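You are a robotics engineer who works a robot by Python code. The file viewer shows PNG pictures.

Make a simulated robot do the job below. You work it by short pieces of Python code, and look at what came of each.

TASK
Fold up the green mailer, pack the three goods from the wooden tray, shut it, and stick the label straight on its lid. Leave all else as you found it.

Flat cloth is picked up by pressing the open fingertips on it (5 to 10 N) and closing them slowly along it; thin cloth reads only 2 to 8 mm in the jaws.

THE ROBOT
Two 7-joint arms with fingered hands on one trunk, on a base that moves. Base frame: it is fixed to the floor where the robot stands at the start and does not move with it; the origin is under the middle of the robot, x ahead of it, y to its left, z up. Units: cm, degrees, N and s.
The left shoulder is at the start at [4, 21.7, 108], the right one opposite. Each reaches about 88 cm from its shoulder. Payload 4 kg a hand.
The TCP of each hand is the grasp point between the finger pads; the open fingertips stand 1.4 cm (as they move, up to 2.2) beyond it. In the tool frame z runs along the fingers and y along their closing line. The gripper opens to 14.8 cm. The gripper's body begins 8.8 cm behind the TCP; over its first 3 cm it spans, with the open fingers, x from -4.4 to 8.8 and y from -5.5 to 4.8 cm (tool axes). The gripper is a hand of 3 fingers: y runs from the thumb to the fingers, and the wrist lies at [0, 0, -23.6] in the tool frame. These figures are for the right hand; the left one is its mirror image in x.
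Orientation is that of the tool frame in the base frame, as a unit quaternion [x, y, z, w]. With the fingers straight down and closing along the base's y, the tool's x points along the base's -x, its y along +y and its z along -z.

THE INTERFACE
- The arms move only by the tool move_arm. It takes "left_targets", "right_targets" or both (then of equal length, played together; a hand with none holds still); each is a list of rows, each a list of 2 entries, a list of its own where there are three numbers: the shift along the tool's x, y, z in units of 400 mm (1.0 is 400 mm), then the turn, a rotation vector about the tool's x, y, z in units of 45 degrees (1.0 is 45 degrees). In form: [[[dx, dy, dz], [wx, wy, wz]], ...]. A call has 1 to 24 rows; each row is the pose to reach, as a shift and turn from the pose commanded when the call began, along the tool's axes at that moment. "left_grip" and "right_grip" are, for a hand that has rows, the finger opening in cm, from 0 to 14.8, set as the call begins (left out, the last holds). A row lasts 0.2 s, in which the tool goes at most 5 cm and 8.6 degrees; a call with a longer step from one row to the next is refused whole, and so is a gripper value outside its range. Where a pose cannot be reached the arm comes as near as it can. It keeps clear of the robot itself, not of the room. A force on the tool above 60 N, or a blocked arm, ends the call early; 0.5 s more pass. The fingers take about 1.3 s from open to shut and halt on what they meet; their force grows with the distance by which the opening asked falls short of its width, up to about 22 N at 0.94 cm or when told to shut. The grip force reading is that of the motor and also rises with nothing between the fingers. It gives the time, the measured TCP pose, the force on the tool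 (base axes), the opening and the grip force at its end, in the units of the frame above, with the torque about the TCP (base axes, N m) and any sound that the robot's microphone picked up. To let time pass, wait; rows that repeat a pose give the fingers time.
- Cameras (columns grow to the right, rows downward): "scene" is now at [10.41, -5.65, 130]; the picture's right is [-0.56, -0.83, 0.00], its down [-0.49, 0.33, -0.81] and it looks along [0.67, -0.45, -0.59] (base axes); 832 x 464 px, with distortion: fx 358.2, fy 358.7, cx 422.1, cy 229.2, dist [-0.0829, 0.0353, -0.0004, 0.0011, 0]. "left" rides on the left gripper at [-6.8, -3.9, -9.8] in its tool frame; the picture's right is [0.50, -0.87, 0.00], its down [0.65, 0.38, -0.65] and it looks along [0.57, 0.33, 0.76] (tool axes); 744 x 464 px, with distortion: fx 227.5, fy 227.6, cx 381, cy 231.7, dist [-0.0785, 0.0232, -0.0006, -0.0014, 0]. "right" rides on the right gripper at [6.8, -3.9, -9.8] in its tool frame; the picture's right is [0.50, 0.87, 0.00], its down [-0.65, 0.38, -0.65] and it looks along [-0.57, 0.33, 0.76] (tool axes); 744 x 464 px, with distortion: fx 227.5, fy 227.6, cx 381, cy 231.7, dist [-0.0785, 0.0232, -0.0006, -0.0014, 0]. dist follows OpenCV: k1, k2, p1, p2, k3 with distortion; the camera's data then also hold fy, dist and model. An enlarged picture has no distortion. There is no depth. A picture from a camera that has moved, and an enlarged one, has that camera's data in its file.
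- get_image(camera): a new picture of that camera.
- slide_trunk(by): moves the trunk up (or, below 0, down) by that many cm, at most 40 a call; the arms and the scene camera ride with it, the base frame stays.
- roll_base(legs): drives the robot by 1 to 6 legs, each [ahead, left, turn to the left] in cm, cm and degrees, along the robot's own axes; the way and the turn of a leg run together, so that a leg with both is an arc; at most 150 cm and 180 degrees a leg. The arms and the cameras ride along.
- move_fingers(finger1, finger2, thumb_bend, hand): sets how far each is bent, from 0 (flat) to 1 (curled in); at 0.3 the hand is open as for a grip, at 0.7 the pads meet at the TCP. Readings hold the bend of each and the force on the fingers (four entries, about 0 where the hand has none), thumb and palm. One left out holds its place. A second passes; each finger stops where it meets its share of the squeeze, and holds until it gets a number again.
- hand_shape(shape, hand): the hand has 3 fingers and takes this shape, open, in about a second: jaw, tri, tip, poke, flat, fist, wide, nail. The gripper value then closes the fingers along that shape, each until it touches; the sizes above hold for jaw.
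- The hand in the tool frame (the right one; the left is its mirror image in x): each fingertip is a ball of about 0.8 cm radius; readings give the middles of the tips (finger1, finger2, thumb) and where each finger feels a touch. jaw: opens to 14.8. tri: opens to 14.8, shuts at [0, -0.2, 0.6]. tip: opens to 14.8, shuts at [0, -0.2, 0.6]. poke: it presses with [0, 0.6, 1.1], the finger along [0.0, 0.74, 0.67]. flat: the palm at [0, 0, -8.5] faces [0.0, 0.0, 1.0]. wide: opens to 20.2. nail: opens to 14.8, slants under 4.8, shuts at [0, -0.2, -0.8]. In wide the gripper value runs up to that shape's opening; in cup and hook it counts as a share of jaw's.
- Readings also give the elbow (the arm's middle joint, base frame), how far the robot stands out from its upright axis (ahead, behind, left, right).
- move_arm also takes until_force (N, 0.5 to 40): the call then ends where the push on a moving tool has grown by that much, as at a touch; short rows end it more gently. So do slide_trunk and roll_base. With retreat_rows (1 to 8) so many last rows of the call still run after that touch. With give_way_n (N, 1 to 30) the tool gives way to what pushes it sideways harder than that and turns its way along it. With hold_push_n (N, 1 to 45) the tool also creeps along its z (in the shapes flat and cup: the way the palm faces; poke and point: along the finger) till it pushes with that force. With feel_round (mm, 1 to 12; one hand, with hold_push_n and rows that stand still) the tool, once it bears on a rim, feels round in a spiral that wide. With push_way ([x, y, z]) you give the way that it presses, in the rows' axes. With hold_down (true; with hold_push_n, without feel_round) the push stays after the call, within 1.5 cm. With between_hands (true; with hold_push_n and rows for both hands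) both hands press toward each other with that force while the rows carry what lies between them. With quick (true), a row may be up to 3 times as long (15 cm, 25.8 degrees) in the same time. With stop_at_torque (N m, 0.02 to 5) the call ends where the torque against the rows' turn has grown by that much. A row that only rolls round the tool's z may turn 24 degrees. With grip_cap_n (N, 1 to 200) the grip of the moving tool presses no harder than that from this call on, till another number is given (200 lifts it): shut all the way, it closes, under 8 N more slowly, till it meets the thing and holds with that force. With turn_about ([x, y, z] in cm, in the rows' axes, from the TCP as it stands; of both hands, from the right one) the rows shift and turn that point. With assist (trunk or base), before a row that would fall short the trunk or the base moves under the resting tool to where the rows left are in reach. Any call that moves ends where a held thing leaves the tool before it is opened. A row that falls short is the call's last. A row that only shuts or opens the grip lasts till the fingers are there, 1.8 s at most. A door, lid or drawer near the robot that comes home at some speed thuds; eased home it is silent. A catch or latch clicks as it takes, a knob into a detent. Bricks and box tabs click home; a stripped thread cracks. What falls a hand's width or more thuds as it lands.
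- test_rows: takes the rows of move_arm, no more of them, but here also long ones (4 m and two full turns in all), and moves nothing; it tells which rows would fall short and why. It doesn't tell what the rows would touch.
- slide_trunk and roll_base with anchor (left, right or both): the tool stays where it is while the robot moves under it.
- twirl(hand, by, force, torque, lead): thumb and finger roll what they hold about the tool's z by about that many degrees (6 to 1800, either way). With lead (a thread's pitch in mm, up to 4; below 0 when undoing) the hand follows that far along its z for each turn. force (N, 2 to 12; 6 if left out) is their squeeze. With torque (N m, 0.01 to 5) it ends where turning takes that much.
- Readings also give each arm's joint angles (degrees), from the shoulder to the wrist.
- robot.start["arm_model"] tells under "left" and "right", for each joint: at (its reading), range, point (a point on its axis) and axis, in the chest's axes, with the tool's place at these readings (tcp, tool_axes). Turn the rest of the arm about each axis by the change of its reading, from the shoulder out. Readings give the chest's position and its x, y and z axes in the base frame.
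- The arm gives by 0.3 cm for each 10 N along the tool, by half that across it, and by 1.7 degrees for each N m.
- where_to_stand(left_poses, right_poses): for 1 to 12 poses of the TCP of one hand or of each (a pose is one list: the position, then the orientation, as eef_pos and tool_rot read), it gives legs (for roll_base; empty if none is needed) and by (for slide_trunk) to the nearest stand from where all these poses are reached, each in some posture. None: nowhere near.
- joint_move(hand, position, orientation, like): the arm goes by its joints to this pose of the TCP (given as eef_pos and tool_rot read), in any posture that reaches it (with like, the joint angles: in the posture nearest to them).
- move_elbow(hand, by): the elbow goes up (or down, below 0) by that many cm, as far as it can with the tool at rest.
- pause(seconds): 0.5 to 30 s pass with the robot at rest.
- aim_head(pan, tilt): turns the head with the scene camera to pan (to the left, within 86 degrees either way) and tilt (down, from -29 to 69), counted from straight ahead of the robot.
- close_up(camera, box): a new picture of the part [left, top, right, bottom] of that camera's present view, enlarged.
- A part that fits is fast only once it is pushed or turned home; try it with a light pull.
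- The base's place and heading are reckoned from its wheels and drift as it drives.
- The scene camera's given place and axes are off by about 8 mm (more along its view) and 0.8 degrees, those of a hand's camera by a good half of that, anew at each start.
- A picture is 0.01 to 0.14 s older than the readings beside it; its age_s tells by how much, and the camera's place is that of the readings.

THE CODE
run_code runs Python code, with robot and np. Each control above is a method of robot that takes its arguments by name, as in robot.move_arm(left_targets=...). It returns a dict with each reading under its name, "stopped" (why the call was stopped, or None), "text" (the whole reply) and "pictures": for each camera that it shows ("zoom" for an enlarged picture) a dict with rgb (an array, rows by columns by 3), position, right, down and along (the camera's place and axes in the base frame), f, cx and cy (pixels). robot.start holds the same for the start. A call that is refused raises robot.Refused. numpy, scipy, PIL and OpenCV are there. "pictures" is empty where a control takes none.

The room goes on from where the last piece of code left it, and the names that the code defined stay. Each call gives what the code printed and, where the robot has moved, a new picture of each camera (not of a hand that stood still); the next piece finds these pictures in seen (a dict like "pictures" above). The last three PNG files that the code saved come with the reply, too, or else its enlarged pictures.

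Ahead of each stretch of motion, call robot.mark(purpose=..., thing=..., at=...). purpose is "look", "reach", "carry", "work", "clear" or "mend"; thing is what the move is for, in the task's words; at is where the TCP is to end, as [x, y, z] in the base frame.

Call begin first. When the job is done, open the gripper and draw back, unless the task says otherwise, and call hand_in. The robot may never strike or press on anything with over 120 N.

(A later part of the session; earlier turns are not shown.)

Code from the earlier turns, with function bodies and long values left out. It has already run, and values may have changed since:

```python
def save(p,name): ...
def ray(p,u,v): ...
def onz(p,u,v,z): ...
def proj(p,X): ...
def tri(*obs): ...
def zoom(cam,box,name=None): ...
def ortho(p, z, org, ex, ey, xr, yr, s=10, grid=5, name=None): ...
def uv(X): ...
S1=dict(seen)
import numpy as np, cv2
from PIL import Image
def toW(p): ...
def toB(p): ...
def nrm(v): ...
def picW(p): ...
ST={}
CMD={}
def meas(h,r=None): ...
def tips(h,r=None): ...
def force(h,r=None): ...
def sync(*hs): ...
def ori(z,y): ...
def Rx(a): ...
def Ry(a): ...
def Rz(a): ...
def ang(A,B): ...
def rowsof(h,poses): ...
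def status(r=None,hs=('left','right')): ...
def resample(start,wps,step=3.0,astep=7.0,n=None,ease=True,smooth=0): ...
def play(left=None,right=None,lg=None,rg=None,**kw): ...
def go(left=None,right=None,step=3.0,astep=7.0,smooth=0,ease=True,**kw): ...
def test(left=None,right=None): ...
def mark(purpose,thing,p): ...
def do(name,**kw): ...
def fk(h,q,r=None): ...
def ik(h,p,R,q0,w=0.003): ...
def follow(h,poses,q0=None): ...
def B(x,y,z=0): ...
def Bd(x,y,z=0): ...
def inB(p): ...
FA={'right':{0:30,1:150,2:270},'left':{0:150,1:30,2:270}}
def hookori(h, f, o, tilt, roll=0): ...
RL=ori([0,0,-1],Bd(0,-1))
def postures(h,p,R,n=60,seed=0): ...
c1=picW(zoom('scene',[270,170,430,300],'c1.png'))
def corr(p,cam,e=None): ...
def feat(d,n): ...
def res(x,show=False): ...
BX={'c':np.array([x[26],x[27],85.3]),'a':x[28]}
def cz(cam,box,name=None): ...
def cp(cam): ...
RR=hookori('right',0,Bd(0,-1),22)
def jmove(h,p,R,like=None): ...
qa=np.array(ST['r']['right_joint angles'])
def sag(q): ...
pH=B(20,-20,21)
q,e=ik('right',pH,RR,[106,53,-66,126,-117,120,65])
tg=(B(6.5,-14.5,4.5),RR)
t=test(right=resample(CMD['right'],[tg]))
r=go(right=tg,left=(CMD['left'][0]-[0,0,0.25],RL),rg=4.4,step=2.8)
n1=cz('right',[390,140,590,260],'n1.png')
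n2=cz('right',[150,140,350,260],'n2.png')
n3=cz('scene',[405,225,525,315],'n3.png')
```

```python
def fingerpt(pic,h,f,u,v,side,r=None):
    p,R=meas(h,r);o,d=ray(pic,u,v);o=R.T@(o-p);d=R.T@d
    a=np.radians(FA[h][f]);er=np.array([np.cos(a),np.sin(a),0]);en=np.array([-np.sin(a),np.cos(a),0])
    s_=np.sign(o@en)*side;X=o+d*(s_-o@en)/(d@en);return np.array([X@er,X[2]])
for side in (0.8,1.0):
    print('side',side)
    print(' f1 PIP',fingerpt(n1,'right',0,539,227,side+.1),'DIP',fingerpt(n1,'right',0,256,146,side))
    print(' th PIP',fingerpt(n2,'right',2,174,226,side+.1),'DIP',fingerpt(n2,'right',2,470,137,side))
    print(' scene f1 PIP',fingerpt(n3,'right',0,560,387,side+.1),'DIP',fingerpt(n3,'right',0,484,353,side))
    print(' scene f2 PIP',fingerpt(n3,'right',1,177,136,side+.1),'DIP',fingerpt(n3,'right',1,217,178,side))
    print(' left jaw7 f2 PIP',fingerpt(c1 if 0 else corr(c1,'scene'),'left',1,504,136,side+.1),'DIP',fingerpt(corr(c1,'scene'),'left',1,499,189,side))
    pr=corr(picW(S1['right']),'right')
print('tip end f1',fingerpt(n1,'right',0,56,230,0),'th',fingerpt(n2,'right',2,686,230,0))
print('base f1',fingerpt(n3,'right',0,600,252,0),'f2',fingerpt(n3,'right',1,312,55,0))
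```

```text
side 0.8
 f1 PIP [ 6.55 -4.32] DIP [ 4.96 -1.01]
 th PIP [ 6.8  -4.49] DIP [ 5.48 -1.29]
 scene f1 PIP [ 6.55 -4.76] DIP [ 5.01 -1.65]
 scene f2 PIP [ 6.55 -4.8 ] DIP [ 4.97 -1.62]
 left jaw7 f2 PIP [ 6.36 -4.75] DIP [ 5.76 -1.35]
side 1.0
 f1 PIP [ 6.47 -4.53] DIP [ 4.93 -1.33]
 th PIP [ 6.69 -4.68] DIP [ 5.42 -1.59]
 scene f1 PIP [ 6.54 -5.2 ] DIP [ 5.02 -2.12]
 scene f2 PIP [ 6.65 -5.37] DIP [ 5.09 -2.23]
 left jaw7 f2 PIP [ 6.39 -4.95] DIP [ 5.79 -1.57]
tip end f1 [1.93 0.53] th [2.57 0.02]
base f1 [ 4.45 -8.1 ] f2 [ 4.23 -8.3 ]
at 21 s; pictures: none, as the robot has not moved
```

```python
RR=hookori('right',0,Bd(0,-1),14)
def tipl(h,f): return np.array(ST['r'][h+'_fingertips'][f])
tl=np.array([3.7*.866,1.85,0.0])
tg=(B(6.5,-16.0,2.0)-RR@tl,RR)
r=go(right=tg,rg=5.8,step=0.8,astep=2.5);status(hs=['right']);print(r['right_fingertips'],inB(tips('right')))
n1=cz('right',[390,120,590,260],'n1.png')
n3=cz('scene',[405,225,525,315],'n3.png')
```

```text
t 22.2 stopped: None
right p [ 4.73 40.78 88.24] z [-0.12  0.21 -0.97] y [-0.51 -0.85 -0.12]  err 0.08/0.2 F [ 0.79 -0.18  0.4 ] open 5.75 bend [0.57, 0.56, 0.46] ff [0.0, 0.1, 0.0, 0.0, 0.1, 0.1]
    tips [[6.51, 37.74, 87.52], [1.04, 40.65, 88.91], [6.62, 43.85, 88.84]] q [88.4, 25.8, -80.4, 127.9, -137.1, 114.5, 92.7] elbow [ 34.92  38.4  107.26]
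  >> right joints allow a turn about the tool's z of: [100.0, -290.0]
  ++ left_touch [[-3.84, 1.99, 1.47], [3.9, 1.98, 1.5], None]
[[3.12, 1.78, -0.15], [-3.23, 1.9, -0.24], [0.03, -3.65, -0.17]] [[  6.5  -16.     2.22]
 [  3.23 -10.73   3.61]
 [  9.67 -10.78   3.54]]
at 22 s; pictures: scene, right, n1.png, n3.png
```

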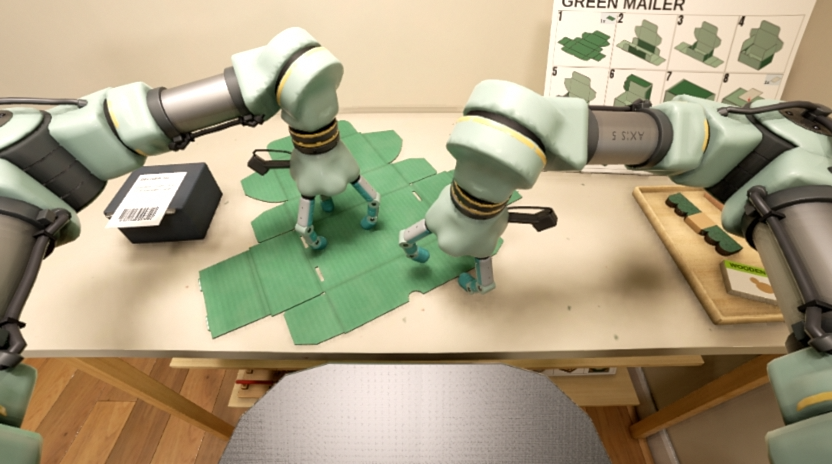

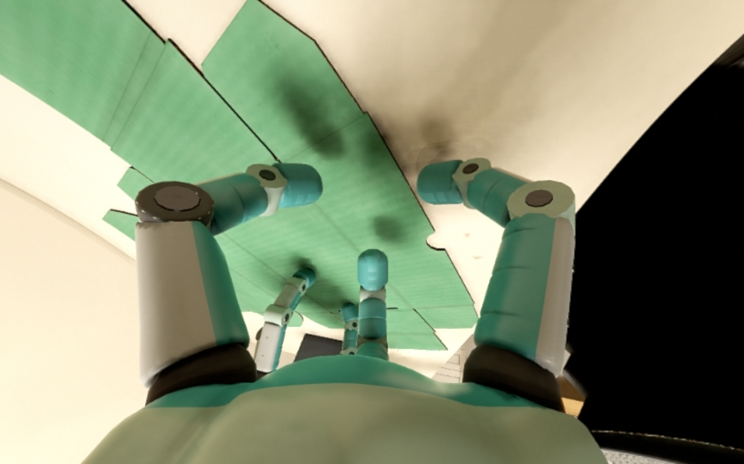

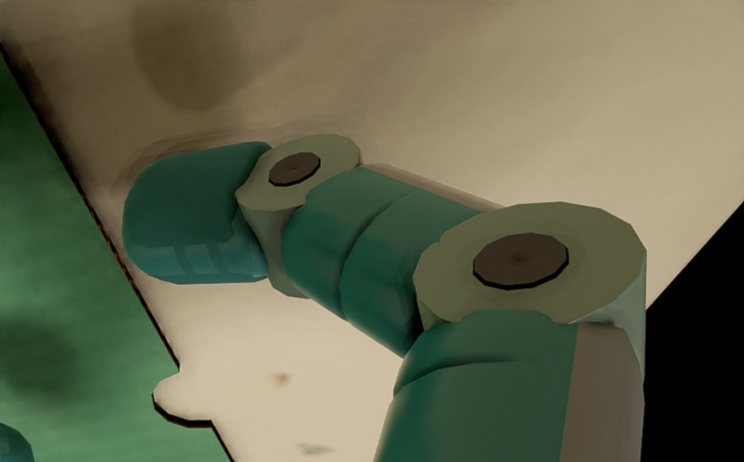

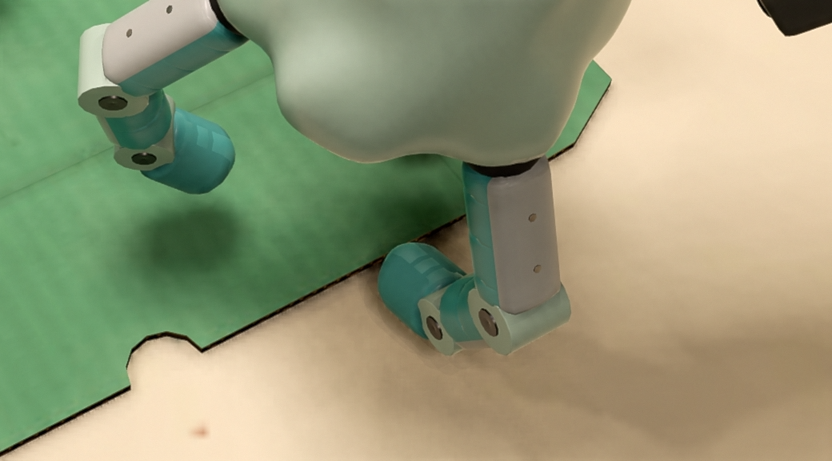

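```python
def line(h,d,n):
    p,R=CMD[h];return [(p+np.array(d,float)*i/n,R) for i in range(1,n+1)]
def touchpts(h):
    r=ST['r'];p,R=meas(h);return [None if t is None else np.round(inB(R@np.array(t)+p),2).tolist() for t in r.get(h+'_touch',[None]*3)]
ST['keys']|={'left_touch','right_touch'}
_status=status
def st(h):
    r=ST['r'];print('t',r['t'],'stop:',(r['stopped'] or '')[:90],[l for l in r['text'].split('\n') if 'sound' in l or 'heard' in l or 'click' in l])
    for hh in ([h] if isinstance(h,str) else h):
        p,R=meas(hh)
        print(' ',hh,'B',inB(p),'err',(p-CMD[hh][0])@Rz(BX['a']),'F',force(hh)@Rz(BX['a']),'ff',r[hh+'_finger forces'],'open',r[hh+'_opening'])
        print('    tips',np.round(inB(tips(hh)),2).tolist(),'touch',touchpts(hh),'q',np.round(r[hh+'_joint angles']).tolist())
mark('work','front wall of the green mailer',B(6.5,-3,9))
play(right=line('right',[0,0,-2.2],11),until_force=2.5);st('right')
```

```text
t 24.9 stop: stopped in row 11 (right hand): the force on the tool changed by as much as was asked; the []
  right B [  6.42 -12.4    1.23] err [0. 0. 0.] F [0.46 0.28 0.4 ] ff [0.4, 0.1, 0.0, 0.1, 0.1, 0.1] open 5.75
    tips [[6.46, -16.02, 0.52], [3.16, -10.66, 1.9], [9.6, -10.7, 1.83]] touch [[6.5, -15.58, -0.36], None, None] q [87.0, 26.0, -82.0, 128.0, -139.0, 113.0, 93.0]
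at 25 s; pictures: scene, right
```

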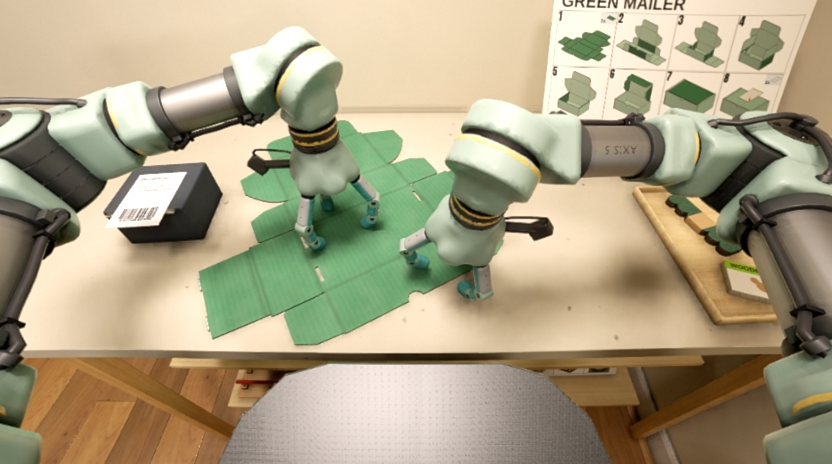

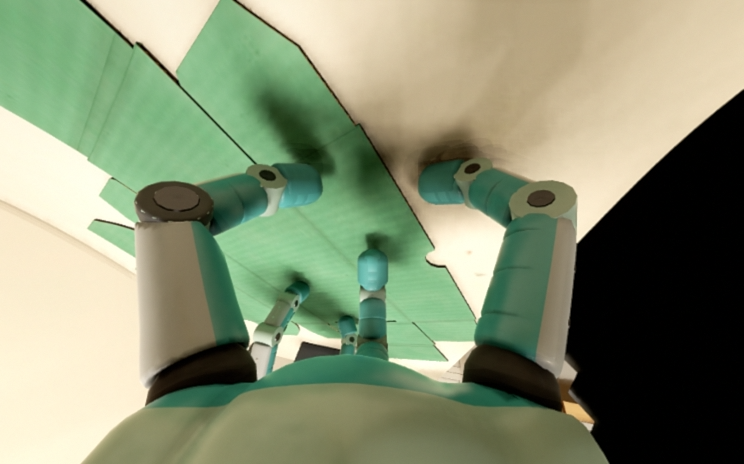

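```python
p,R=CMD['right']
play(right=[(p+Bd(0,0.3*i,-0.1),R) for i in range(1,8)],until_force=6);st(['right','left'])
n3=cz('scene',[405,235,525,315],'n3.png')
n1=cz('right',[350,110,500,240],'n1.png')
```

```text
t 27.2 stop: stopped in row 7 (right hand): the force on the tool changed by as much as was asked; the  []
  right B [  6.6  -10.62   1.24] err [0. 0. 0.] F [ 0.06 -1.78  3.8 ] ff [4.5, 0.0, 0.0, 0.0, 0.0, 0.0] open 5.83
    tips [[6.73, -14.28, 0.59], [3.34, -8.88, 1.9], [9.77, -8.91, 1.83]] touch [[6.49, -13.83, -0.09], None, None] q [87.0, 25.0, -82.0, 124.0, -138.0, 112.0, 91.0]
  left B [-4.26  3.32  1.37] err [-0.03  0.17  0.12] F [ 1.2  -0.39  0.6 ] ff [0.3, 0.5, 0.1, 0.0, 0.0, 0.1] open 6.98
    tips [[-7.95, 1.16, 0.79], [-0.65, 1.26, 0.78], [-4.32, 7.61, 0.74]] touch [None, [-0.47, 1.35, -0.12], None] q [89.0, 31.0, -82.0, 102.0, -130.0, 119.0, 62.0]
at 27 s; pictures: scene, right, n3.png, n1.png
```

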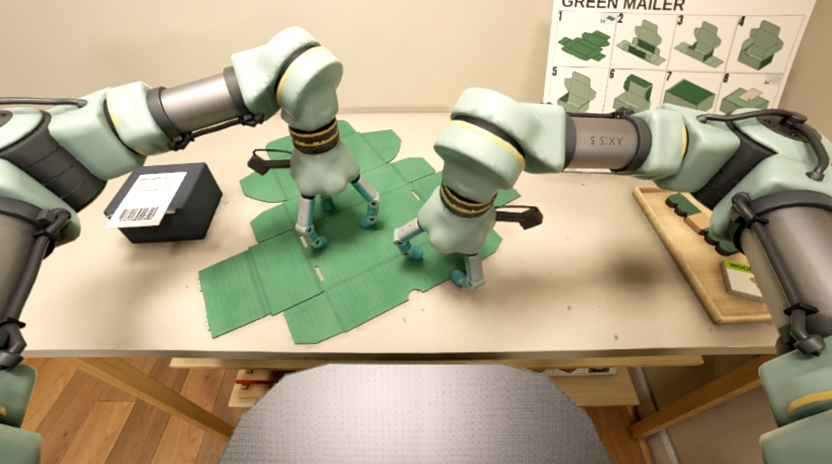

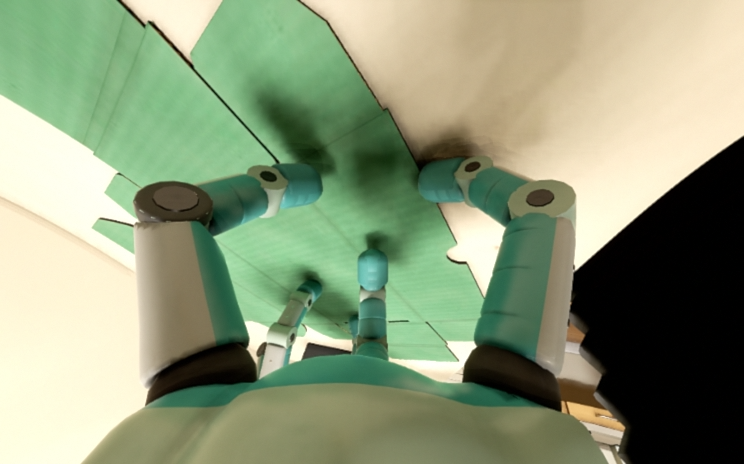

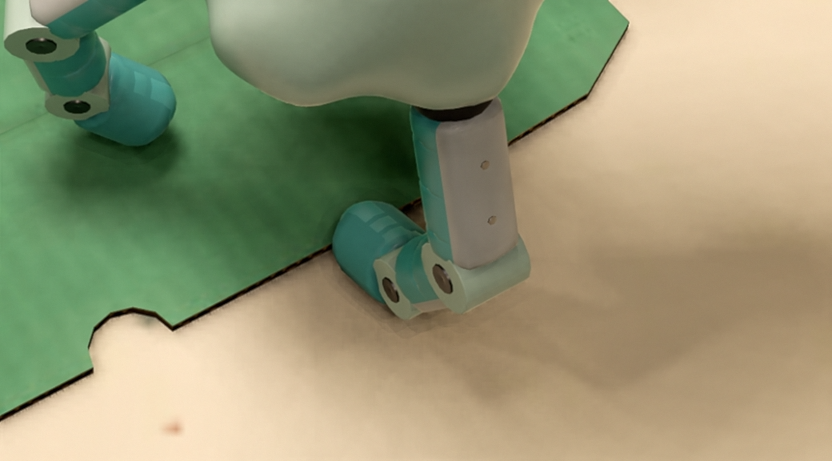

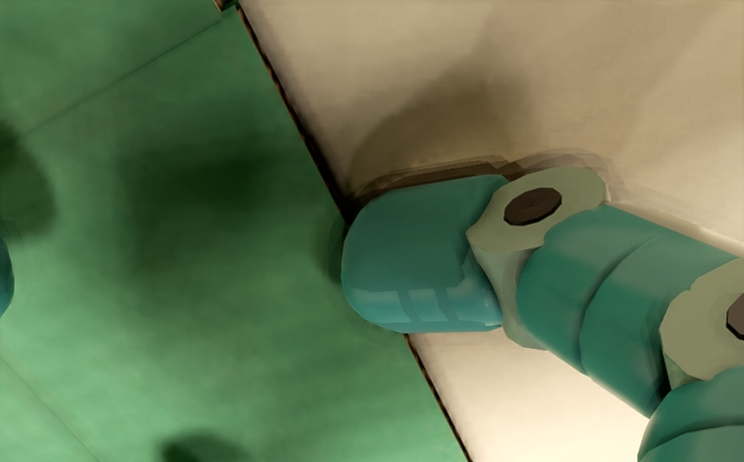

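```python
mark('mend','front wall of the green mailer',B(6.5,-12,1))
play(left=[CMD['left']]*3,hold_push_n=8,hold_down=True);st('left')
RR=hookori('right',0,Bd(0,-1),15)
tlN=np.array([2.58,1.46,-0.83])
def hp(tip,R,tl=None): return (np.array(tip)-R@(tlN if tl is None else tl),R)
p,R=CMD['right']
play(right=[(p+Bd(0,-0.9,0.3),R),hp(B(6.5,-15.4,1.15),RR),hp(B(6.5,-15.4,1.0),RR)],rg=4.4);st('right')
mark('work','front wall of the green mailer',B(6.5,-3,9))
play(right=line('right',[0,0,-1.0],7),until_force=3);st(['right','left'])
```

```text
t 28.4 stop:  []
  left B [-4.23  3.29  1.32] err [0. 0. 0.] F [0.07 0.94 8.6 ] ff [5.2, 2.1, 0.0, 0.0, 1.4, 0.0] open 7.05
    tips [[-7.92, 1.14, 0.73], [-0.61, 1.24, 0.72], [-4.29, 7.59, 0.7]] touch [[-7.99, 1.11, -0.21], [-0.36, 1.22, -0.13], [-4.29, 7.99, -0.17]] q [88.0, 31.0, -82.0, 102.0, -130.0, 119.0, 62.0]
t 29.7 stop:  []
  right B [  6.37 -12.24   0.8 ] err [-0.11  0.08 -0.17] F [ 0.6  -0.19 -0.2 ] ff [0.1, 0.1, 0.0, 0.1, 0.0, 0.0] open 3.3
    tips [[6.33, -14.55, 1.25], [4.83, -11.79, 2.45], [8.46, -11.36, 2.05]] touch [None, None, None] q [86.0, 26.0, -82.0, 129.0, -141.0, 112.0, 94.0]
t 31.4 stop: stopped in row 6 (right hand): the force on the tool changed by as much as was asked; the  []
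  right B [  6.38 -12.21   0.49] err [0. 0. 0.] F [-0.46  0.21  3.4 ] ff [3.4, 0.0, 0.1, 0.1, 0.1, 0.0] open 4.23
    tips [[6.4, -15.2, 0.57], [3.81, -10.95, 1.65], [9.0, -10.96, 1.68]] touch [[6.39, -15.32, -0.27], None, None] q [85.0, 26.0, -82.0, 129.0, -141.0, 112.0, 94.0]
  left B [-4.33  3.49  1.5 ] err [-0.09  0.19  0.18] F [-1.08  1.41  8.1 ] ff [4.9, 2.8, 0.0, 0.1, 0.4, 0.0] open 6.93
    tips [[-7.94, 1.23, 0.91], [-0.58, 1.32, 0.94], [-4.37, 7.78, 0.87]] touch [[-8.2, 1.42, 0.03], [-0.4, 1.48, 0.08], [-4.38, 8.01, 0.02]] q [89.0, 31.0, -82.0, 102.0, -130.0, 119.0, 62.0]
at 31 s; pictures: scene, right
```

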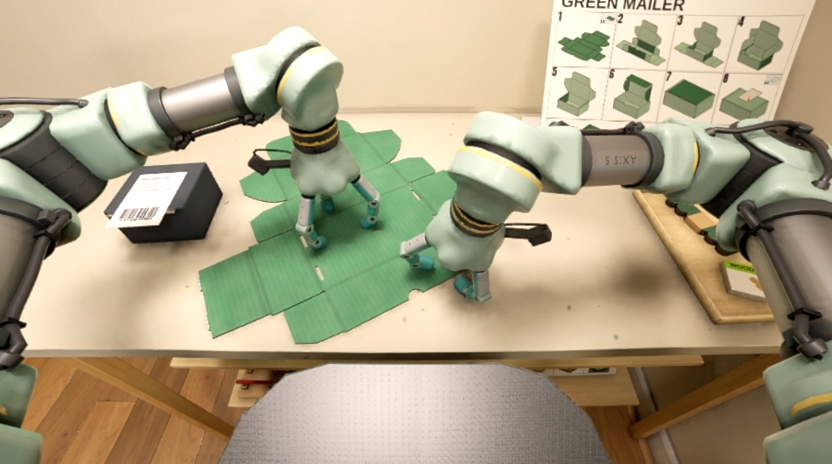

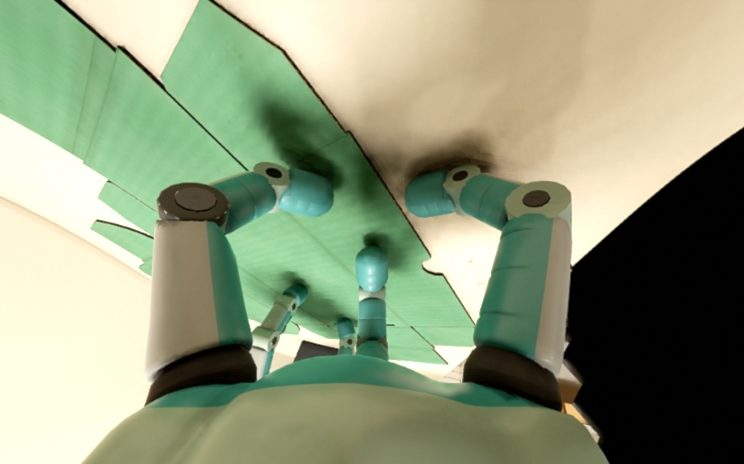

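```python
p,R=CMD['right']
play(right=[(p+Bd(0,0.17*i,-0.05),R) for i in range(1,10)],until_force=6);st(['right','left'])
n1=cz('right',[350,120,480,240],'n1.png')
```

```text
t 33.9 stop: stopped in row 9 (right hand): the force on the tool changed by as much as was asked; the  []
  right B [  6.44 -11.25   0.59] err [0. 0. 0.] F [-0.56 -1.95  3.8 ] ff [5.2, 0.1, 0.0, 0.1, 0.0, 0.0] open 4.26
    tips [[6.5, -14.28, 0.52], [3.86, -9.96, 1.74], [9.05, -9.98, 1.76]] touch [[6.29, -14.11, -0.16], None, None] q [86.0, 25.0, -82.0, 126.0, -140.0, 112.0, 93.0]
  left B [-4.32  3.47  1.5 ] err [-0.08  0.17  0.18] F [0.61 0.67 8.5 ] ff [6.5, 1.8, 0.0, 0.0, 0.1, 0.0] open 6.98
    tips [[-7.98, 1.34, 0.95], [-0.5, 1.29, 0.85], [-4.37, 7.76, 0.87]] touch [[-8.15, 1.43, 0.03], [-0.39, 1.47, 0.0], None] q [89.0, 31.0, -82.0, 102.0, -130.0, 119.0, 62.0]
at 34 s; pictures: scene, right, n1.png
```

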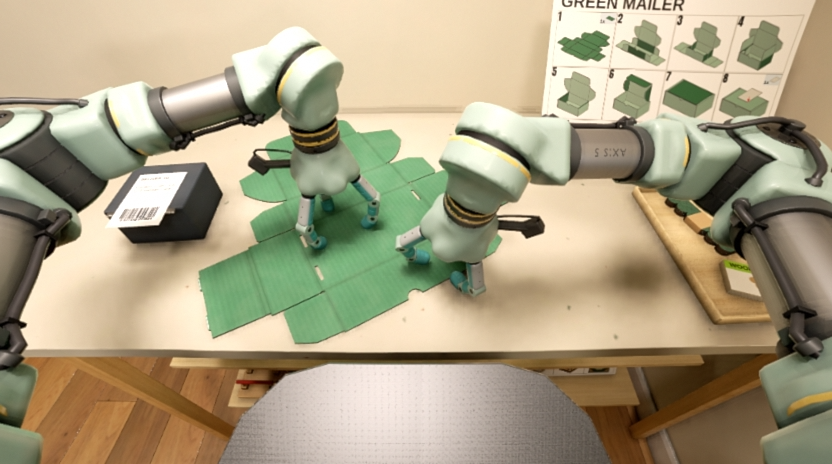

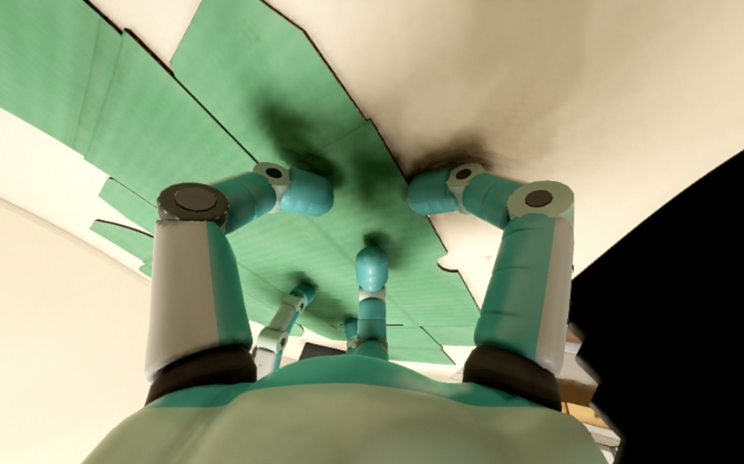

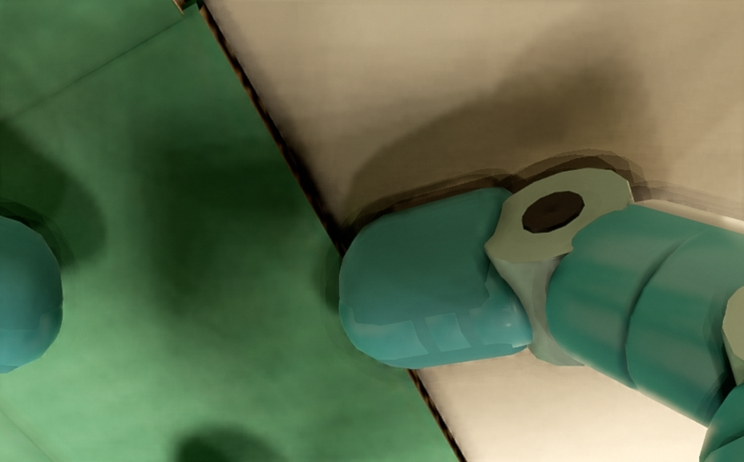

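```python
p,R=CMD['right']
rows=[(p+Bd(0,0.25,0.0),R),(p+Bd(0,0.35,0.05),R)]+[(p+Bd(0,0.35+0.05*i,0.05+0.25*i),R) for i in range(1,7)]
play(right=rows,until_force=14);st(['right','left'])
n1=cz('right',[300,80,500,260],'n1.png')
n3=cz('scene',[380,215,540,325],'n3.png')
```

```text
t 36.0 stop:  []
  right B [  6.38 -10.5    1.92] err [-0.06  0.1  -0.22] F [ 0.3 -0.1  0.8] ff [0.1, 0.0, 0.0, 0.0, 0.0, 0.0] open 4.24
    tips [[6.29, -13.52, 1.95], [3.81, -9.23, 3.09], [9.0, -9.25, 3.1]] touch [None, None, None] q [87.0, 25.0, -81.0, 125.0, -139.0, 112.0, 92.0]
  left B [-4.33  3.54  1.5 ] err [-0.09  0.24  0.18] F [-0.1   2.06  8.9 ] ff [6.4, 2.4, 0.0, 0.0, 0.1, 0.0] open 7.03
    tips [[-7.99, 1.41, 0.93], [-0.51, 1.36, 0.85], [-4.38, 7.83, 0.88]] touch [[-8.14, 1.47, 0.0], [-0.41, 1.47, 0.0], None] q [89.0, 31.0, -82.0, 102.0, -130.0, 119.0, 62.0]
at 36 s; pictures: scene, right, n1.png, n3.png
```

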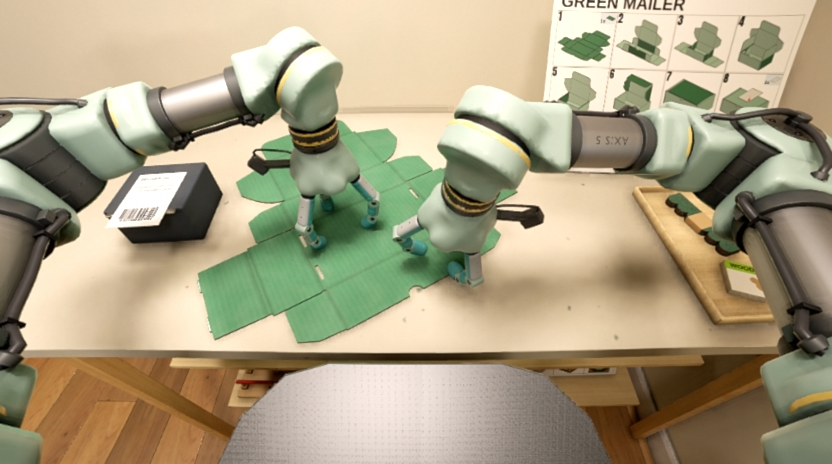

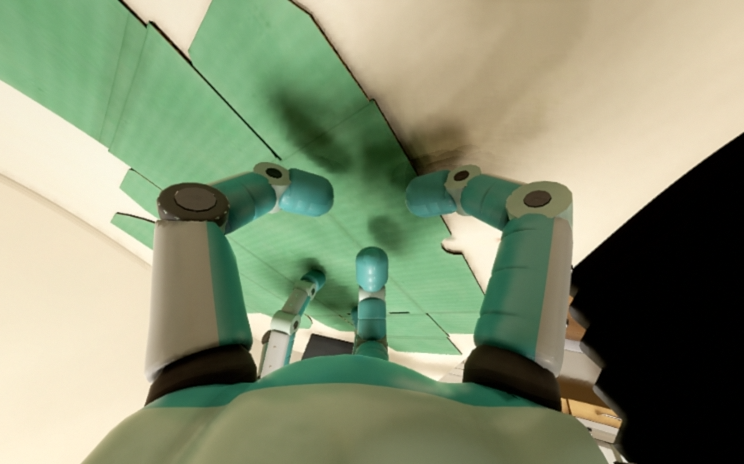

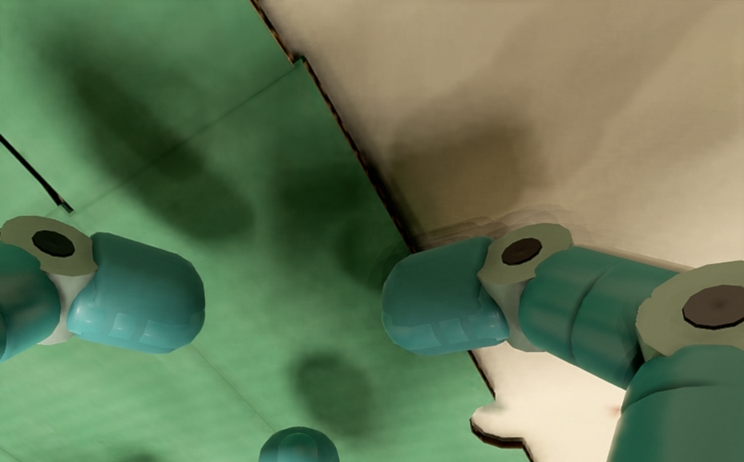

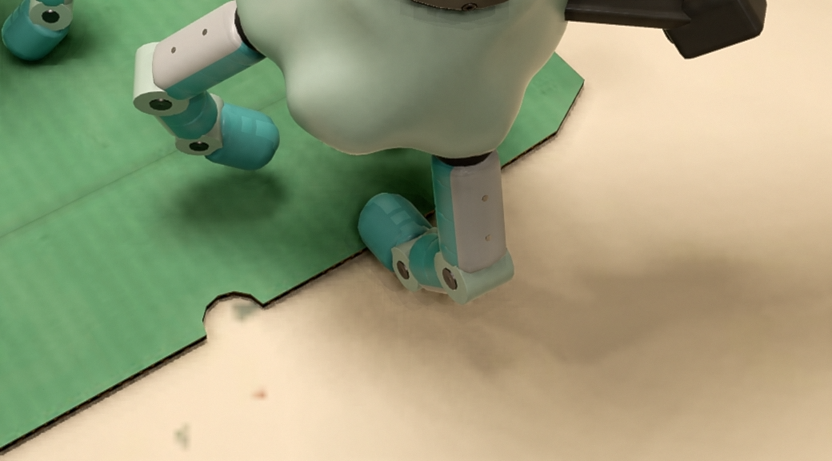

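```python
def blanklines():
    L=[]
    def poly(*P): L.append(np.array([list(p)+[0] for p in P],float))
    for sx in(-1,1):
        for sy in(-1,1):
            poly(*[(sx*a,sy*b) for a,b in[(9.97,2.14),(10.47,2.14),(10.47,4.94),(9.97,4.94),(9.97,2.14)]])
            poly(*[(sx*a,sy*b) for a,b in[(10.85,6.82),(18.3,6.82),(18.3,6.42),(26.03,6.08),(26.03,0)]])
            poly(*[(sx*a,sy*b) for a,b in[(10.6,7.02),(16.4,7.02),(16.81,7.43),(16.81,12.21),(14.3,13.56),(10.62,13.82),(10.62,14.02),(0,14.02)]])
        poly(*[(sx*a,b) for a,b in[(9.75,14.3),(11.5,14.6),(13.3,15.8),(15,17.7),(16.15,19.6),(16.15,24.2),(9.75,26.4),(9.75,27.1),(9.25,27.1),(9.25,31.5),(8.6,33.1),(7,33.8),(0,33.8)]])
    return L
def overlay(p,lines,name,pts=(),world=False,scale=1):
    im=np.ascontiguousarray(p['rgb'].copy())
    if scale!=1: im=cv2.resize(im,None,fx=scale,fy=scale,interpolation=cv2.INTER_CUBIC)
    for l in lines:
        Wp=l if world else np.array([B(*q) for q in l])
        Wp=np.concatenate([np.linspace(a,b,6) for a,b in zip(Wp[:-1],Wp[1:])])
        if np.any((Wp-p['position'])@p['along']<1): continue
        uvv=(proj(p,Wp)+0.5)*scale-0.5
        if np.abs(uvv).max()>5000: continue
        cv2.polylines(im,[np.round(uvv*8).astype(np.int32)],False,(255,0,0),1,cv2.LINE_AA,3)
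    for X in pts:
        u=(proj(p,X)[0]+.5)*scale-.5;cv2.circle(im,(int(round(u[0])),int(round(u[1]))),3,(255,255,0),1,cv2.LINE_AA)
    Image.fromarray(im).save(name)
def fitpose(p,obs,z=85.3):
    Wp=np.array([onz(p,*uv_,z)[:2] for _,uv_ in obs]);M=np.array([m for m,_ in obs],float)
    a=M-M.mean(0);b=Wp-Wp.mean(0);t=np.degrees(np.arctan2((a[:,0]*b[:,1]-a[:,1]*b[:,0]).sum(),(a*b).sum()))
    c=Wp.mean(0)-Rz(t)[:2,:2]@M.mean(0);print('pose',c,t,'res',np.round(M@Rz(t)[:2,:2].T+c-Wp,2).tolist());return {'c':np.array([c[0],c[1],85.3]),'a':t}
m1=cz('scene',[190,110,530,355],'m1.png')
m2=cz('right',[200,0,500,300],'m2.png')
```

```text
at 36 s; pictures: m1.png, m2.png
```

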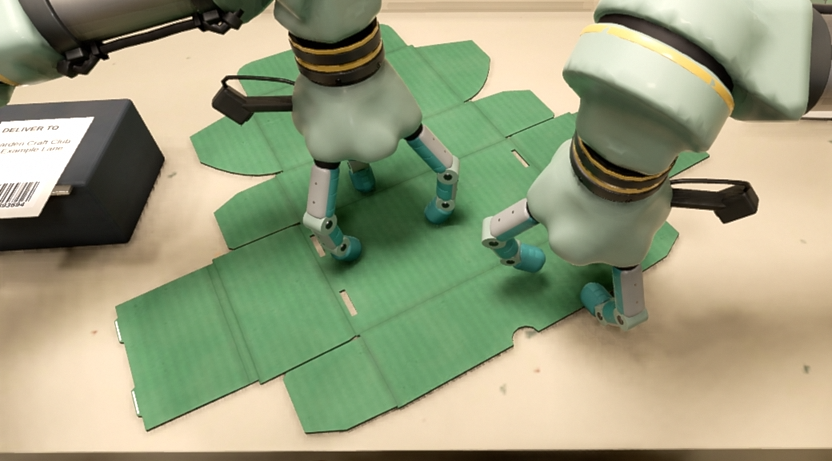

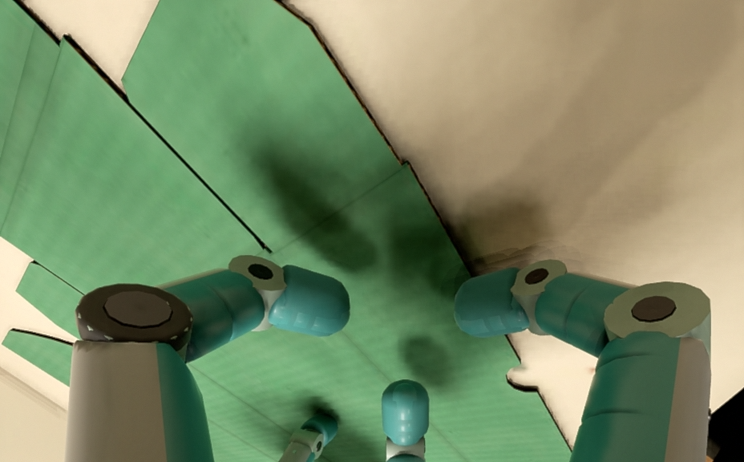

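```python
BX=fitpose(m1,[((-10.22,-3.54),(348.5,302)),((10.22,3.54),(520,158)),((-26.03,-6.08),(146,429)),((-26.03,6.08),(115.5,305.5)),((26.03,-6.08),(709,156)),((-16.15,24.2),(191,136)),((16.15,24.2),(472,40))])
overlay(m1,blanklines(),'m1o.png',scale=1.5)
overlay(m2,blanklines(),'m2o.png',scale=1.5)
print(inB(tri((m1,513,344),(m2,538,391))[0]),inB(tri((m1,678,234),(m2,278,0))[0]))
st('right')
```

```text
pose [-7.5  48.83] 32.17846931091838 res [[-0.01, -0.03], [0.03, -0.04], [-0.03, -0.02], [0.01, -0.03], [0.1, 0.02], [-0.1, 0.03], [0.01, 0.07]]
[ -1.06 -13.89   0.01] [ 14.19 -14.48   3.68]
t 36.0 stop:  []
  right B [  6.02 -11.35   1.92] err [-0.05  0.1  -0.22] F [ 0.3  -0.11  0.8 ] ff [0.1, 0.0, 0.0, 0.0, 0.0, 0.0] open 4.24
    tips [[5.83, -14.37, 1.95], [3.49, -9.99, 3.09], [8.68, -10.19, 3.1]] touch [None, None, None] q [87.0, 25.0, -81.0, 125.0, -139.0, 112.0, 92.0]
at 36 s; pictures: m1o.png, m2o.png
```

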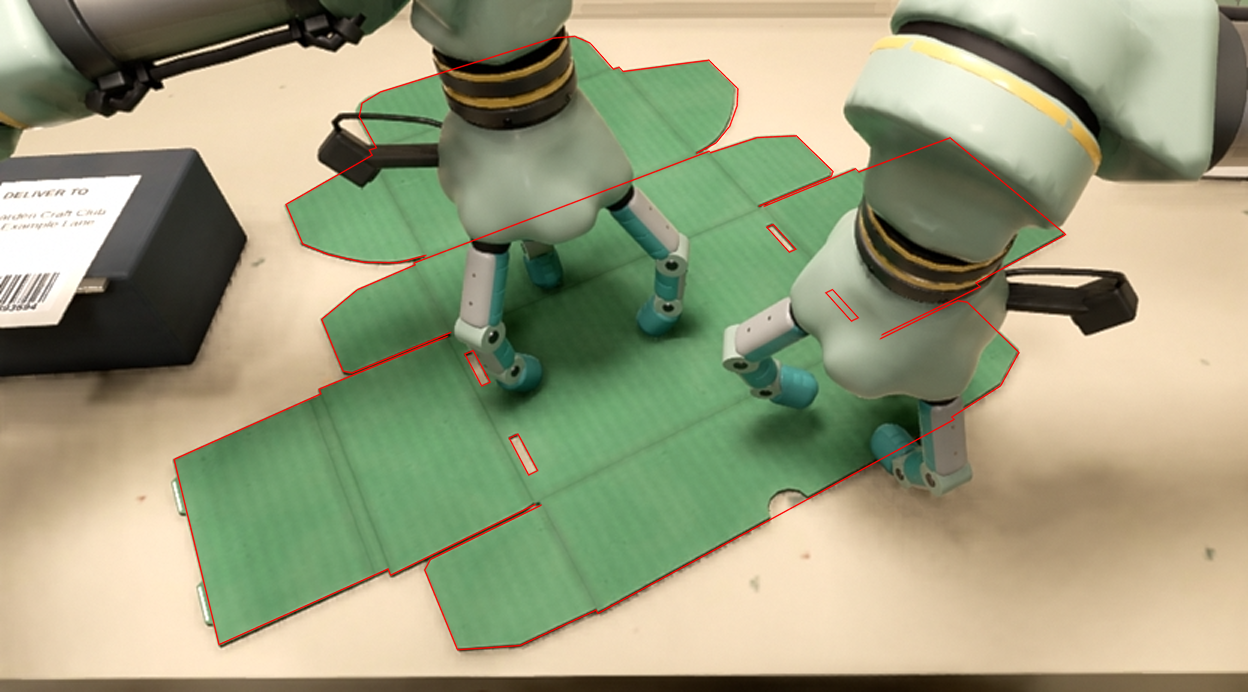

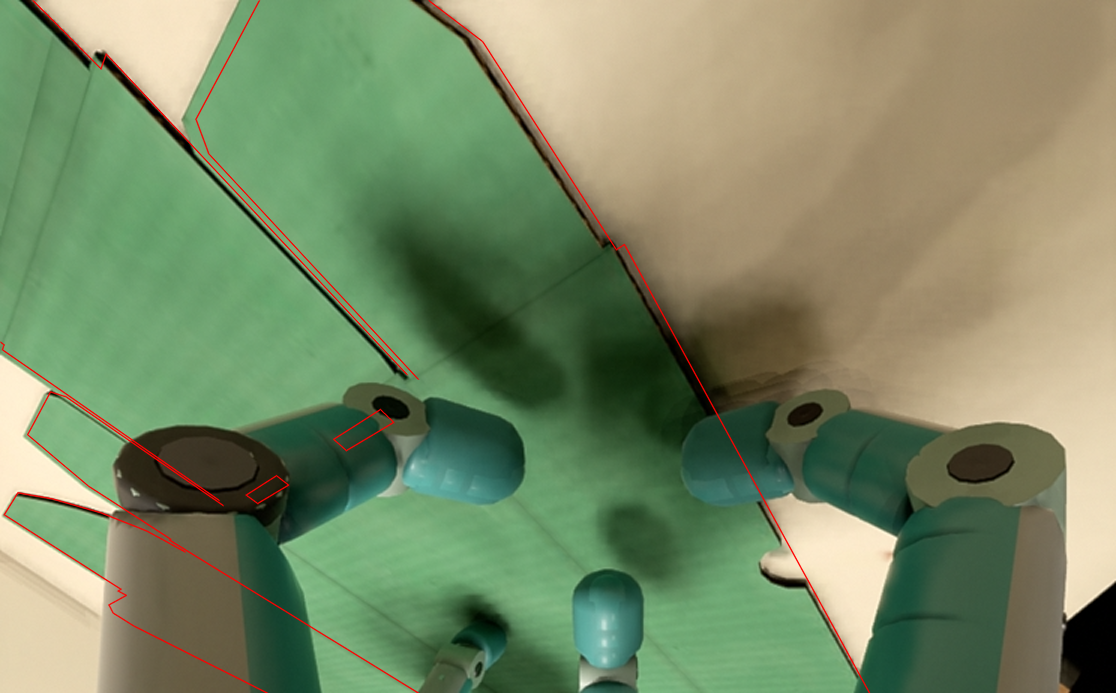

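```python
mark('mend','front wall of the green mailer',B(3,-12,1))
play(left=[CMD['left']]*4,hold_push_n=17,hold_down=True);st('left')
RR=hookori('right',0,Bd(0,-1),16)
go(right=[hp(B(4.0,-15.2,1.5),RR),hp(B(3,-15.2,0.95),RR)],step=1.2);st('right')
mark('work','front wall of the green mailer',B(6.5,-3,9))
play(right=line('right',[0,0,-1.0],7),until_force=3);st('right')
def pushlift(h,way,rows,n):
    R0=CMD[h][1]
    return play(**{h:rows},hold_push_n=n,push_way=[float(v) for v in R0.T@nrm(way)])
p,R=CMD['right']
pushlift('right',Bd(0,1,0),[(p+[0,0,-0.08],R)]*8,7);st(['right','left'])
n1=cz('right',[350,120,480,240],'n1.png')
```

```text
t 37.0 stop:  []
  left B [-4.18  3.04  1.47] err [0. 0. 0.] F [-0.92  1.1  17.2 ] ff [10.2, 4.2, 0.0, 0.1, 2.6, 0.0] open 7.09
    tips [[-7.91, 1.04, 0.9], [-0.44, 0.74, 0.82], [-4.08, 7.34, 0.85]] touch [[-8.02, 1.0, 0.0], [-0.38, 0.96, -0.02], [-4.05, 7.75, 0.03]] q [89.0, 31.0, -82.0, 102.0, -130.0, 119.0, 62.0]
t 38.4 stop:  []
  right B [  2.91 -12.14   0.58] err [-0.06 -0.02 -0.39] F [-0.08  0.06 -0.1 ] ff [0.0, 0.1, 0.0, 0.1, 0.1, 0.0] open 4.24
    tips [[2.84, -15.16, 0.53], [0.33, -10.91, 1.76], [5.52, -10.91, 1.82]] touch [None, None, None] q [86.0, 21.0, -83.0, 128.0, -143.0, 113.0, 96.0]
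t 39.9 stop: stopped in row 5 (right hand): the force on the tool changed by as much as was asked; the  []
  right B [  2.94 -12.03   0.6 ] err [0. 0. 0.] F [-0.01  0.64  2.  ] ff [2.2, 0.0, 0.1, 0.1, 0.0, 0.0] open 4.3
    tips [[2.91, -15.1, 0.59], [0.35, -10.8, 1.78], [5.55, -10.8, 1.84]] touch [[2.98, -15.12, -0.28], None, None] q [86.0, 21.0, -83.0, 128.0, -143.0, 113.0, 96.0]
t 42.0 stop:  []
  right B [  2.89 -11.45   0.56] err [0. 0. 0.] F [-1.19 -4.91  6.7 ] ff [9.0, 0.0, 0.1, 0.0, 0.1, 0.1] open 4.33
    tips [[2.85, -14.65, 0.51], [0.3, -10.21, 1.73], [5.5, -10.2, 1.79]] touch [[2.82, -14.66, -0.3], None, None] q [86.0, 21.0, -83.0, 127.0, -143.0, 112.0, 95.0]
  left B [-4.11  2.86  1.44] err [ 0.06 -0.18 -0.03] F [-0.34  3.45 17.3 ] ff [11.1, 4.4, 0.0, 0.0, 1.3, 0.0] open 7.05
    tips [[-7.92, 0.85, 0.84], [-0.46, 0.53, 0.88], [-4.0, 7.16, 0.82]] touch [[-7.94, 0.77, -0.05], [-0.32, 0.65, -0.08], [-3.93, 7.52, -0.01]] q [89.0, 31.0, -83.0, 102.0, -130.0, 119.0, 61.0]
at 42 s; pictures: scene, right, n1.png
```

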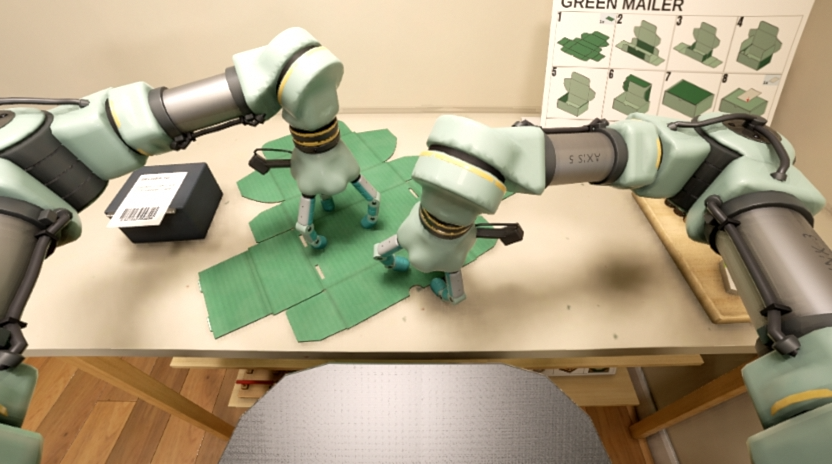

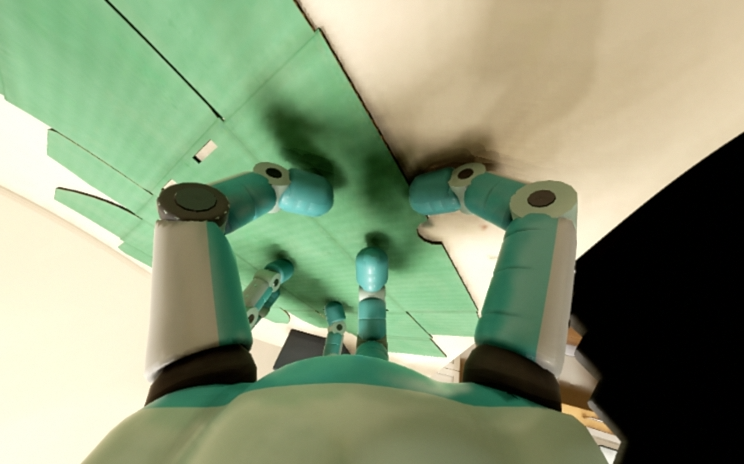

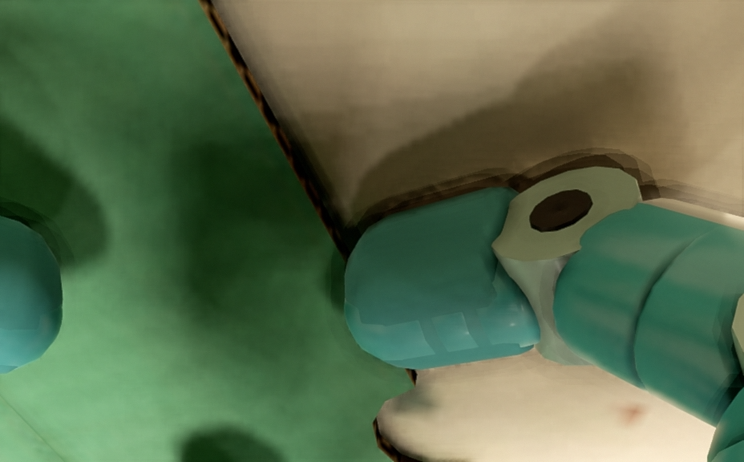

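```python
p,R=CMD['right']
pushlift('right',Bd(0,1,0),[(p+[0,0,z],R) for z in (-0.1,0,0.1,0.25,0.45,0.7,1.0,1.3)],6);st(['right','left'])
n1=cz('right',[300,80,500,260],'n1.png')
n3=cz('scene',[360,215,520,335],'n3.png')
```

```text
t 44.2 stop:  []
  right B [  2.95 -11.4    1.53] err [0. 0. 0.] F [ 0.96 -4.44 -0.7 ] ff [4.9, 0.0, 0.1, 0.0, 0.0, 0.0] open 4.39
    tips [[2.99, -14.64, 1.4], [0.36, -10.17, 2.71], [5.55, -10.16, 2.76]] touch [[2.86, -13.99, 0.63], None, None] q [87.0, 21.0, -82.0, 126.0, -142.0, 113.0, 95.0]
  left B [-4.08  2.86  1.45] err [ 0.1  -0.18 -0.02] F [-0.58  1.85 18.4 ] ff [8.9, 7.1, 0.1, 0.1, 0.5, 0.0] open 6.93
    tips [[-7.81, 0.77, 0.9], [-0.46, 0.64, 0.88], [-3.96, 7.15, 0.82]] touch [[-7.98, 1.01, -0.06], [-0.43, 0.72, -0.08], [-4.2, 7.48, -0.08]] q [88.0, 31.0, -82.0, 102.0, -130.0, 119.0, 61.0]
at 44 s; pictures: scene, right, n1.png, n3.png
```

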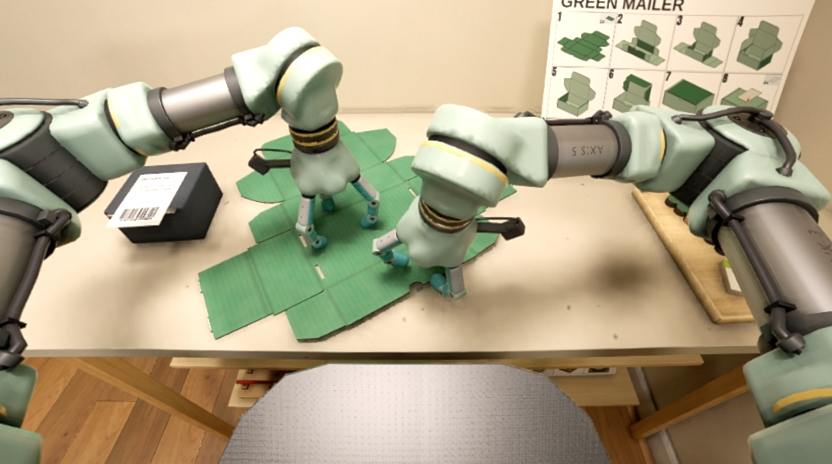

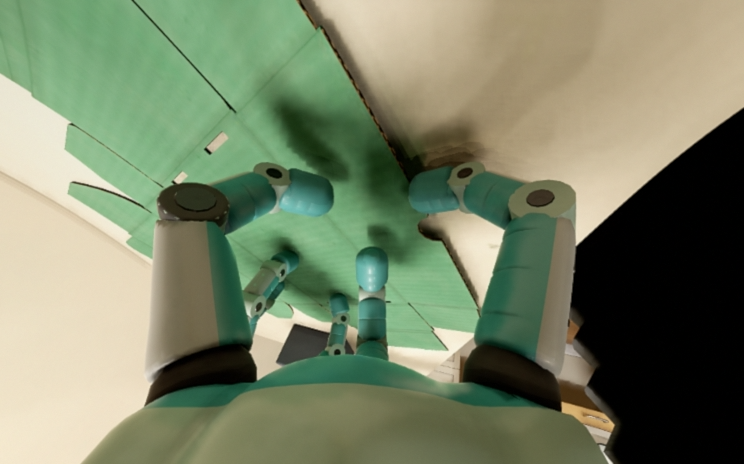

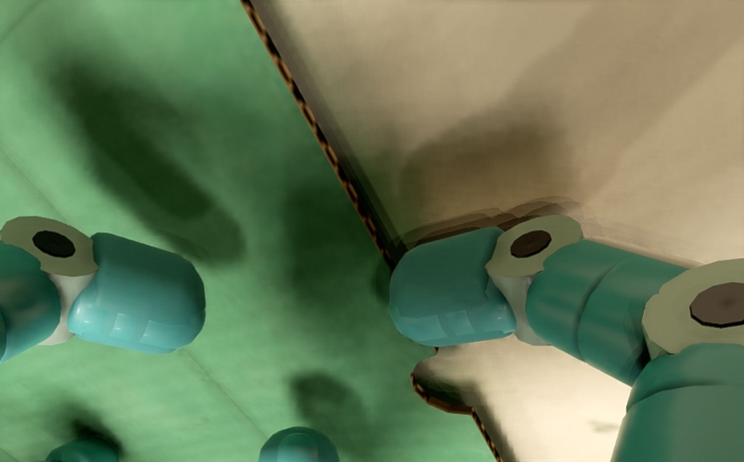

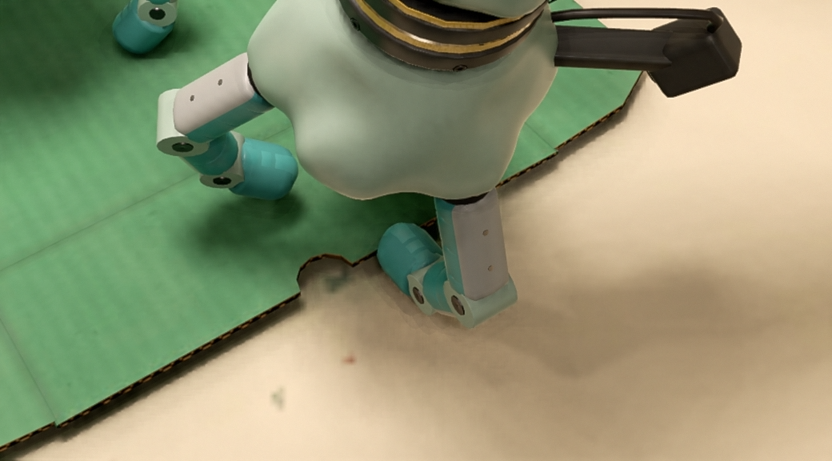

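```python
p,R=CMD['right']
Rw=7.3;t0=np.arcsin(0.78/Rw)
rows=[(p+Bd(0,Rw*(np.cos(t0)-np.cos(t)),Rw*(np.sin(t)-np.sin(t0))),R) for t in np.radians([9,12,16,20,25,30,35,40,45,49,52])]
pushlift('right',Bd(0,np.cos(.5),-np.sin(.5)),rows,5.5);st(['right','left'])
n1=cz('right',[200,60,560,300],'n1.png')
n3=cz('scene',[270,185,540,355],'n3.png')
```

```text
t 46.8 stop:  []
  right B [ 2.87 -7.12  5.97] err [0. 0. 0.] F [-0.15 -0.52 -0.4 ] ff [0.0, 0.0, 0.1, 0.0, 0.0, 0.0] open 4.28
    tips [[2.86, -10.16, 5.95], [0.29, -5.88, 7.15], [5.48, -5.88, 7.2]] touch [None, None, None] q [92.0, 17.0, -80.0, 116.0, -136.0, 113.0, 89.0]
  left B [-4.08  2.9   1.44] err [ 0.1  -0.14 -0.03] F [ 0.08  1.72 17.4 ] ff [10.1, 6.2, 0.0, 0.0, 0.9, 0.1] open 6.98
    tips [[-7.8, 0.78, 0.9], [-0.45, 0.69, 0.87], [-3.98, 7.19, 0.8]] touch [[-7.99, 1.09, -0.08], [-0.33, 0.68, -0.05], [-4.15, 7.48, -0.11]] q [88.0, 31.0, -82.0, 102.0, -130.0, 119.0, 62.0]
at 47 s; pictures: scene, right, n1.png, n3.png
```

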